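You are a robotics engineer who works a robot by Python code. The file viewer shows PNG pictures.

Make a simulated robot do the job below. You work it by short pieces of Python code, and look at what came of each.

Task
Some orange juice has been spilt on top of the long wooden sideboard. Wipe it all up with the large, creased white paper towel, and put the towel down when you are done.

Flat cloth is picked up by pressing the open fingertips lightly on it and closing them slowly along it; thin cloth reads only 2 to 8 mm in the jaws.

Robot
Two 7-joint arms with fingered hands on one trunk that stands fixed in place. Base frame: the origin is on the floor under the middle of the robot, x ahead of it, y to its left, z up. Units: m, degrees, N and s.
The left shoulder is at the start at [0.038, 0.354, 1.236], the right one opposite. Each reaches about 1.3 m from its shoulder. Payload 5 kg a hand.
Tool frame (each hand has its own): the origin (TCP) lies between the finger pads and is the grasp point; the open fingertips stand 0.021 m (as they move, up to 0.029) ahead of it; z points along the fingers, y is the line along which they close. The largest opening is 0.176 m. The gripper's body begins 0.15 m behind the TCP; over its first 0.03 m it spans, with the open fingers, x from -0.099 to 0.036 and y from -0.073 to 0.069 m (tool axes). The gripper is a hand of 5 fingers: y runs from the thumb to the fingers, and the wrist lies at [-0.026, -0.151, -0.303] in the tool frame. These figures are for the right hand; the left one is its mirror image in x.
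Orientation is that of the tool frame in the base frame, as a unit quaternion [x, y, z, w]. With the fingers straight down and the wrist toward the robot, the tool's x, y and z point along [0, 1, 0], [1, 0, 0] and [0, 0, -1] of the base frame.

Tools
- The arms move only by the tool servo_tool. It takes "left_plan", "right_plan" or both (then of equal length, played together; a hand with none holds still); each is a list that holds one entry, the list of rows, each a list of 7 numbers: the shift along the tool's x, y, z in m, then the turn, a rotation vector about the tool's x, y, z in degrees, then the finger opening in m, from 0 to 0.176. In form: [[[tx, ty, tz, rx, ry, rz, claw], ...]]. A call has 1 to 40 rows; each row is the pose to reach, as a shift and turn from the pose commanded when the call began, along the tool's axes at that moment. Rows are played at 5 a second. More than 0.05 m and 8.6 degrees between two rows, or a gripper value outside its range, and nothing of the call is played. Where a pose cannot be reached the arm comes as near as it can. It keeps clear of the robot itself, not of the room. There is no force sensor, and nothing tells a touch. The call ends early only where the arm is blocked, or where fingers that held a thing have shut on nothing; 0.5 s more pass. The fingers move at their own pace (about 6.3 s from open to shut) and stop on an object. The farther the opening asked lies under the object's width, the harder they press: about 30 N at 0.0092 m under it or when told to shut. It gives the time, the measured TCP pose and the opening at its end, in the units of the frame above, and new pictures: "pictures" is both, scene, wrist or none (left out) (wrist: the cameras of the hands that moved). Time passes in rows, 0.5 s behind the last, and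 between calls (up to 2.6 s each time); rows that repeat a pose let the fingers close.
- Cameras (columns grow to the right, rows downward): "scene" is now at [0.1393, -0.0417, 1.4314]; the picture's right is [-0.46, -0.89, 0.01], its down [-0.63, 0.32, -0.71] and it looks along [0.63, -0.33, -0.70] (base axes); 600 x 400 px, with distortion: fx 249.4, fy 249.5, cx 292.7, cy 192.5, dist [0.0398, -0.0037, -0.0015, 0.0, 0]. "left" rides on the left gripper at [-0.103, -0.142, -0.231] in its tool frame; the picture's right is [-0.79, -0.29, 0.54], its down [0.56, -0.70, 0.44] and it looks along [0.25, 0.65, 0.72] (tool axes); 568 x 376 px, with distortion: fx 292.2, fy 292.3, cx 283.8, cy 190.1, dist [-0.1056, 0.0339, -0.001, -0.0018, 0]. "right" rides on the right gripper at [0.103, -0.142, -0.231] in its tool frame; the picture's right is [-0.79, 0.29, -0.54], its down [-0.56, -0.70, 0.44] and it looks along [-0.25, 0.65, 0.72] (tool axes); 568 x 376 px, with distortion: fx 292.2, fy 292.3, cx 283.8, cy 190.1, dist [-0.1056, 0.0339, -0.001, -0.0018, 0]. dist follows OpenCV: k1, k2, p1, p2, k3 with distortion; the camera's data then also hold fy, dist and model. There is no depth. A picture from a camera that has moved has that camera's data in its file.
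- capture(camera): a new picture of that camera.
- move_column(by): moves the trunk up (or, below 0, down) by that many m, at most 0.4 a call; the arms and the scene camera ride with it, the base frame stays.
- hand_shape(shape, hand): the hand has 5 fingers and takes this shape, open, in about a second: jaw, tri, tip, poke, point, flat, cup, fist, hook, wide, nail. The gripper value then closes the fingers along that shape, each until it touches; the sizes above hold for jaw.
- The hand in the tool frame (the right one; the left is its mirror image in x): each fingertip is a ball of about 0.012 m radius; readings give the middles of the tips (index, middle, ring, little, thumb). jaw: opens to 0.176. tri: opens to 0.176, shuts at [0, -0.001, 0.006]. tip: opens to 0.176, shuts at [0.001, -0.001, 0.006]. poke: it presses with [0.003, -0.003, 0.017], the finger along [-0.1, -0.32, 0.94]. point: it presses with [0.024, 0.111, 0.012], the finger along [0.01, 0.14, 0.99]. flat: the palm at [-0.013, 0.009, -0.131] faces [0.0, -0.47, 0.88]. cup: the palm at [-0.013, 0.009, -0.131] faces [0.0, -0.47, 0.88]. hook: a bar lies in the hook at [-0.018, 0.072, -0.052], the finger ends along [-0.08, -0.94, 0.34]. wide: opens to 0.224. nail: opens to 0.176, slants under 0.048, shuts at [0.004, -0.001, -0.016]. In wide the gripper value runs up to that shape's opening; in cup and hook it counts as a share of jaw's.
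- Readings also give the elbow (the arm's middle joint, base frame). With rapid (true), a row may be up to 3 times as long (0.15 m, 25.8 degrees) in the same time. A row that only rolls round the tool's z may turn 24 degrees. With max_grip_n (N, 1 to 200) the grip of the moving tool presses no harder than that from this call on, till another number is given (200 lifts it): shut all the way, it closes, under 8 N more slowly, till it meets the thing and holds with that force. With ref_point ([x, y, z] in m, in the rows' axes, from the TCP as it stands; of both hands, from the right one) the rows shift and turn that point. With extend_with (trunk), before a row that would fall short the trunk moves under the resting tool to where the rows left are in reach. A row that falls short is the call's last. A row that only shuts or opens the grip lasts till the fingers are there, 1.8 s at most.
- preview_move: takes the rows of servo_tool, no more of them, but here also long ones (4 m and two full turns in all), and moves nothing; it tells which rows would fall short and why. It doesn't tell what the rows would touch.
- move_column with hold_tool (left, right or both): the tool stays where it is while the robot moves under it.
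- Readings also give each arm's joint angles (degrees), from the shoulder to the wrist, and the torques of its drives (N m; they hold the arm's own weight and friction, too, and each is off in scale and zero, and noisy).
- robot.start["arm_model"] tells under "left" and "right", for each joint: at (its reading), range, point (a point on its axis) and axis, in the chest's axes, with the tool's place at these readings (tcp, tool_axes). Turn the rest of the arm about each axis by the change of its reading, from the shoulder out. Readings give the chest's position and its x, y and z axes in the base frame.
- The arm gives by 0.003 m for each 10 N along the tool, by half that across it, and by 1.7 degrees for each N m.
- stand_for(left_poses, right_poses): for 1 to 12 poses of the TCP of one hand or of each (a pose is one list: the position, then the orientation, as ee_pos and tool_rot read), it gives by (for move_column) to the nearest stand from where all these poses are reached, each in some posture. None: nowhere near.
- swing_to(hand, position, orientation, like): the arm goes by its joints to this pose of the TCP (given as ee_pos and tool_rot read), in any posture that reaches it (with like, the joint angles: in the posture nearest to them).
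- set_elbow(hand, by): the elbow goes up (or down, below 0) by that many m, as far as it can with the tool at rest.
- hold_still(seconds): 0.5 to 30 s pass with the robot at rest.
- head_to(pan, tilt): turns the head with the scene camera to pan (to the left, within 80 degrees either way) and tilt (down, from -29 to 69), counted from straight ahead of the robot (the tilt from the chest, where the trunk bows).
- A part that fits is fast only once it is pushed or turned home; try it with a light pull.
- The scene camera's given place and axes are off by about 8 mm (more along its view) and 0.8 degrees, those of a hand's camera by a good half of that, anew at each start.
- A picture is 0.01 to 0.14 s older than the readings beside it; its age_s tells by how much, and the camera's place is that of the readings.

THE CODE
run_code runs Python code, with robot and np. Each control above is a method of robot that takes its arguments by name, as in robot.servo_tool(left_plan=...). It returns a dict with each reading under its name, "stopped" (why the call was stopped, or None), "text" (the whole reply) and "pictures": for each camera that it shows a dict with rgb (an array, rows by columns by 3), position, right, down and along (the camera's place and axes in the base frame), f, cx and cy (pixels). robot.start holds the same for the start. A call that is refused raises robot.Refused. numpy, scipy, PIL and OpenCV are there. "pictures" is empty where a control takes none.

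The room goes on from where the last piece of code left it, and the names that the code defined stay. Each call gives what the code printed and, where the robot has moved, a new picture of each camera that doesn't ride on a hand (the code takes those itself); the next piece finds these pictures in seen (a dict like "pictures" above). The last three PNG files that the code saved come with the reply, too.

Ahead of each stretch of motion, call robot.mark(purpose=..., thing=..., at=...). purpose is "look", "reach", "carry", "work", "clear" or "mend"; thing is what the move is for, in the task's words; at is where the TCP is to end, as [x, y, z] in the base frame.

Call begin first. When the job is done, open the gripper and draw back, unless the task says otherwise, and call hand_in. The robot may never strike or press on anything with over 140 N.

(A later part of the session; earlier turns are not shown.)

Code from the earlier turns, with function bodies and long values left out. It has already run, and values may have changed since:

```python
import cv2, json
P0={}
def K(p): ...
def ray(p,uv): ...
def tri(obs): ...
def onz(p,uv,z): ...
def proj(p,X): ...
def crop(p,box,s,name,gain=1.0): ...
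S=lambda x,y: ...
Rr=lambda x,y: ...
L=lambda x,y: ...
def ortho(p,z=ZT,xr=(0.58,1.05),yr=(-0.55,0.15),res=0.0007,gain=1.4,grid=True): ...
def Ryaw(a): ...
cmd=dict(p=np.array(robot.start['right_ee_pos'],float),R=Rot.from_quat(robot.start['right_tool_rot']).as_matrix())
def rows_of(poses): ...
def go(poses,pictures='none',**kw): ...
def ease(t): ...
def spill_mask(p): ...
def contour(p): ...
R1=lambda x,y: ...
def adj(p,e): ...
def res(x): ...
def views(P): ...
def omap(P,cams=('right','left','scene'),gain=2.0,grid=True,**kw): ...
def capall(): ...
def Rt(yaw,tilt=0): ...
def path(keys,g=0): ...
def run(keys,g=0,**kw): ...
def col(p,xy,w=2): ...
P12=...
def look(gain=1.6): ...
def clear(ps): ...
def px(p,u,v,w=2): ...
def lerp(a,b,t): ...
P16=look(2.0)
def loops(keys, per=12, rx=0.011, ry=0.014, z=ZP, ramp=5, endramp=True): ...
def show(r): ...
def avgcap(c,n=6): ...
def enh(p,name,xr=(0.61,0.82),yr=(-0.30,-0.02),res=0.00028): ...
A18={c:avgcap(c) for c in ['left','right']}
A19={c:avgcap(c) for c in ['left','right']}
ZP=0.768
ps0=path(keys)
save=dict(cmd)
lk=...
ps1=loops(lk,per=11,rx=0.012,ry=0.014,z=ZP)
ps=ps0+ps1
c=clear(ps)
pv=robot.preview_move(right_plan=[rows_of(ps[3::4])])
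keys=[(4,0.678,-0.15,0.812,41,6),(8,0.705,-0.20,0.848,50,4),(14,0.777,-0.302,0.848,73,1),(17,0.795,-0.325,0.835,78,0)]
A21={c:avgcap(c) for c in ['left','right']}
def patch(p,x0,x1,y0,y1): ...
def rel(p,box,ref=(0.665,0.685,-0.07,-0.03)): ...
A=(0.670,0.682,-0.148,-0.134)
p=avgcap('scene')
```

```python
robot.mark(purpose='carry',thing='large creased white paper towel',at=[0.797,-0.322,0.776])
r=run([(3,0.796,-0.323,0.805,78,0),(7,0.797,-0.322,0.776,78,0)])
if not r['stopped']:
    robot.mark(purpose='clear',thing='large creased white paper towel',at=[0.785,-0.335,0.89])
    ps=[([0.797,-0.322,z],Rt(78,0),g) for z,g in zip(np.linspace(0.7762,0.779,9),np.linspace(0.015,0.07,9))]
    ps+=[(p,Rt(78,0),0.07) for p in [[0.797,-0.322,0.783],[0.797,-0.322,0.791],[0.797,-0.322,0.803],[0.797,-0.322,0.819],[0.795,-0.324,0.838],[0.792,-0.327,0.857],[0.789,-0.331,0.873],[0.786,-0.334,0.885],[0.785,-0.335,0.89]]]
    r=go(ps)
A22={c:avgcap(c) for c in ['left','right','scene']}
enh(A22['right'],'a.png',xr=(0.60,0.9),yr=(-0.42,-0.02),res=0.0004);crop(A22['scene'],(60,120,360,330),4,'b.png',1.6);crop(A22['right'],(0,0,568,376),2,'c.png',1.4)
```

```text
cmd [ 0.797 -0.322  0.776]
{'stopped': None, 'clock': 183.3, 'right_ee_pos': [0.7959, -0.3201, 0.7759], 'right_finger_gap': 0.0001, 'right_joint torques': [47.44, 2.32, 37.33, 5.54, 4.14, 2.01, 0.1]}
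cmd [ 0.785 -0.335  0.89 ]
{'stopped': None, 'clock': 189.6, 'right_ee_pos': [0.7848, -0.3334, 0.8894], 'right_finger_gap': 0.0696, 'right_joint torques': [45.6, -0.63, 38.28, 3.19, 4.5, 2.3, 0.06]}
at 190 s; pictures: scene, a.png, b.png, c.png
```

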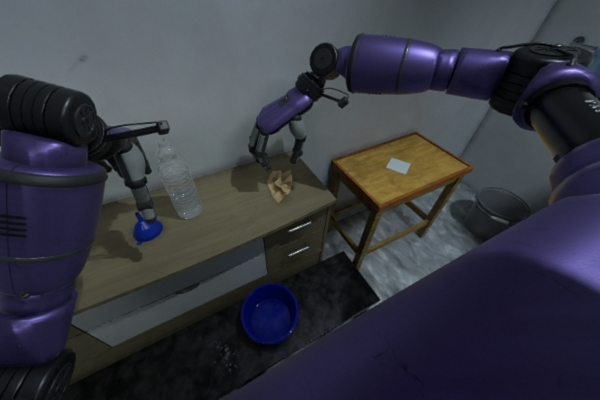

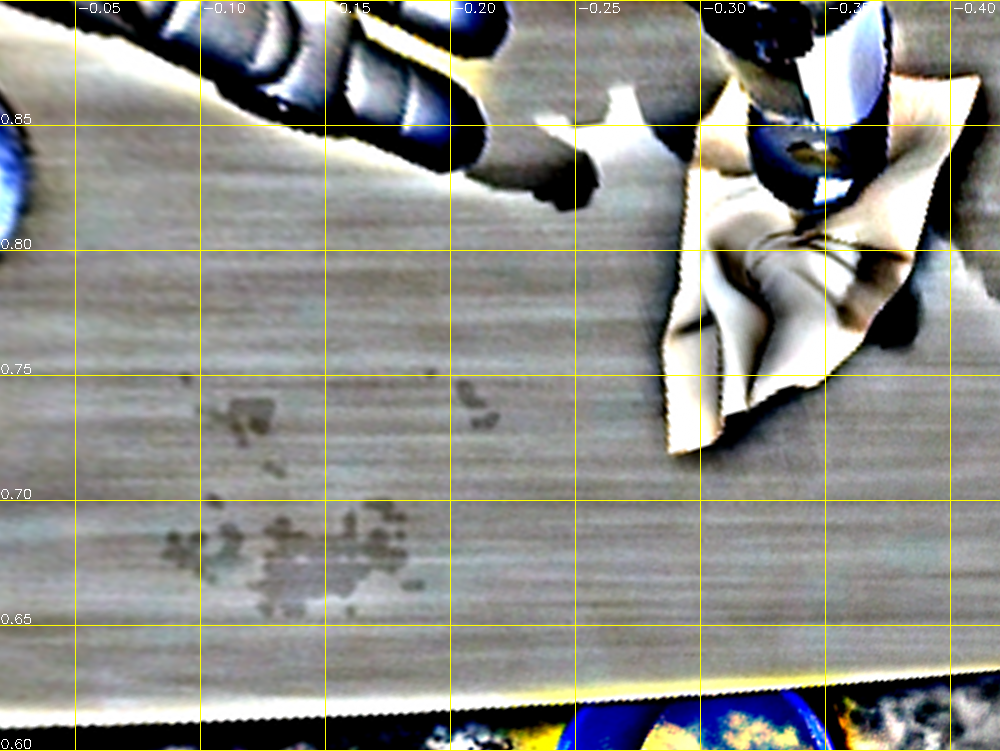

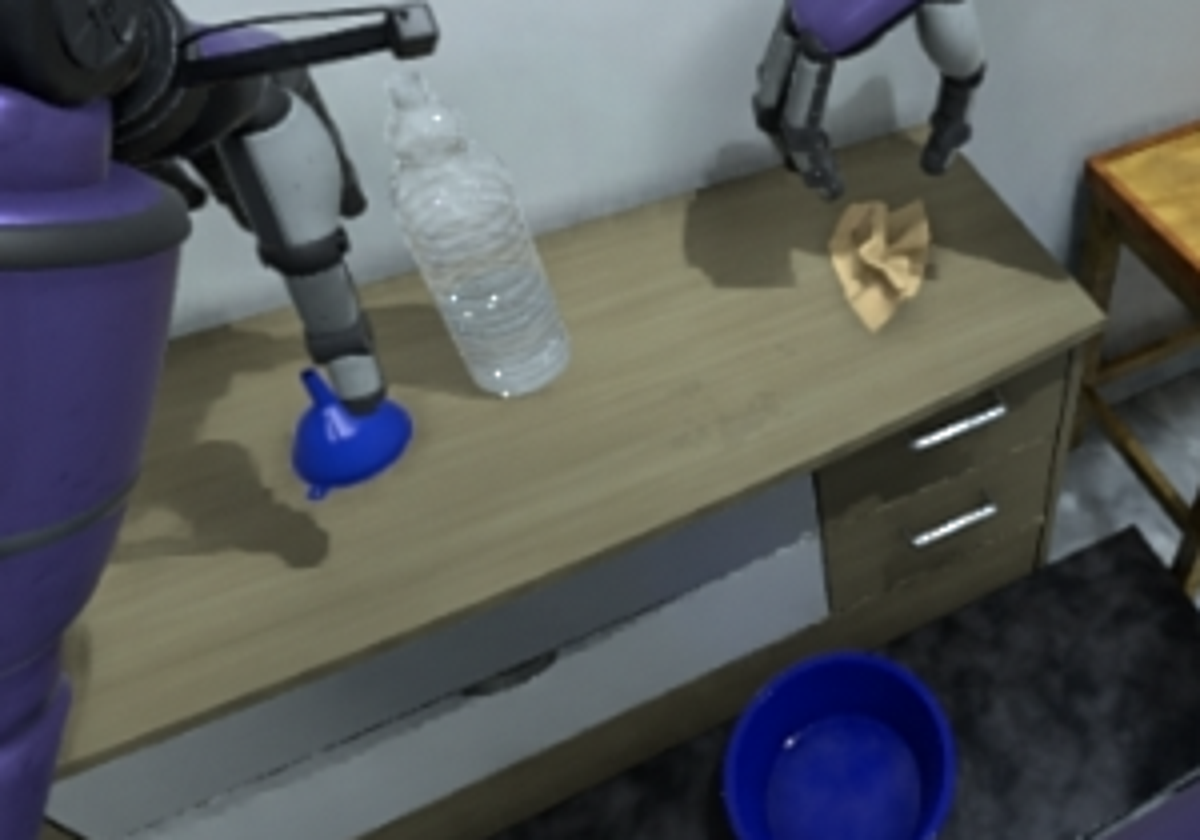

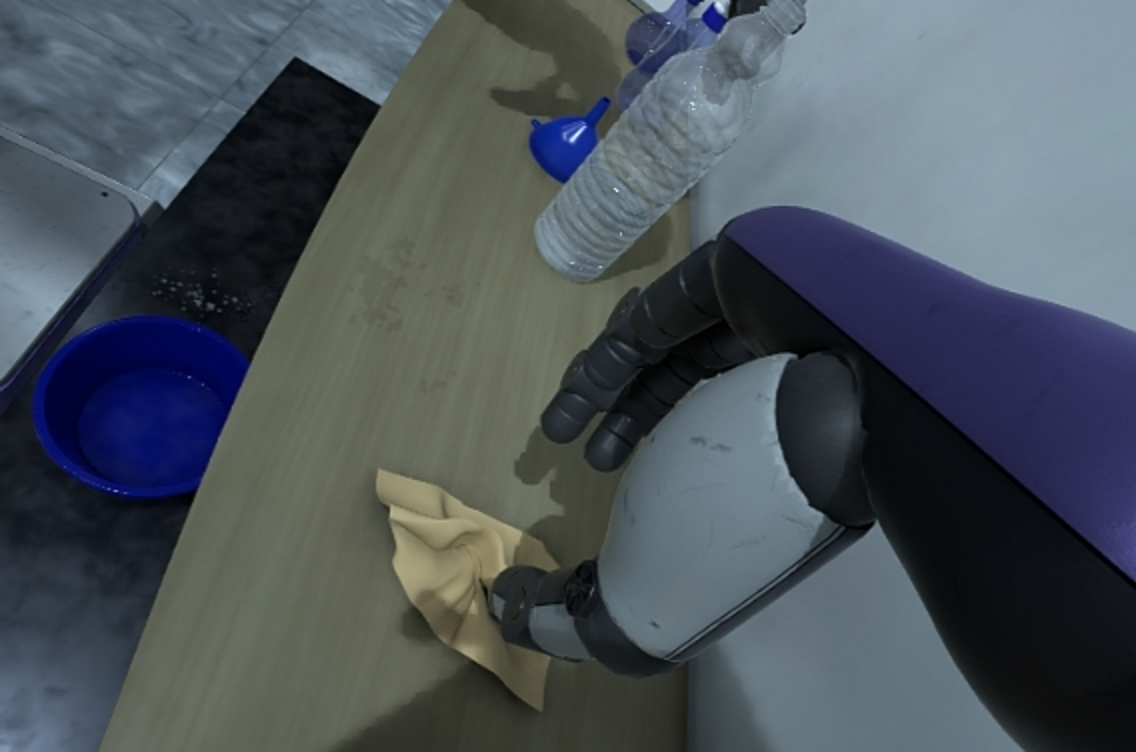

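Request:
hand_in()

```text
Handed in.
```

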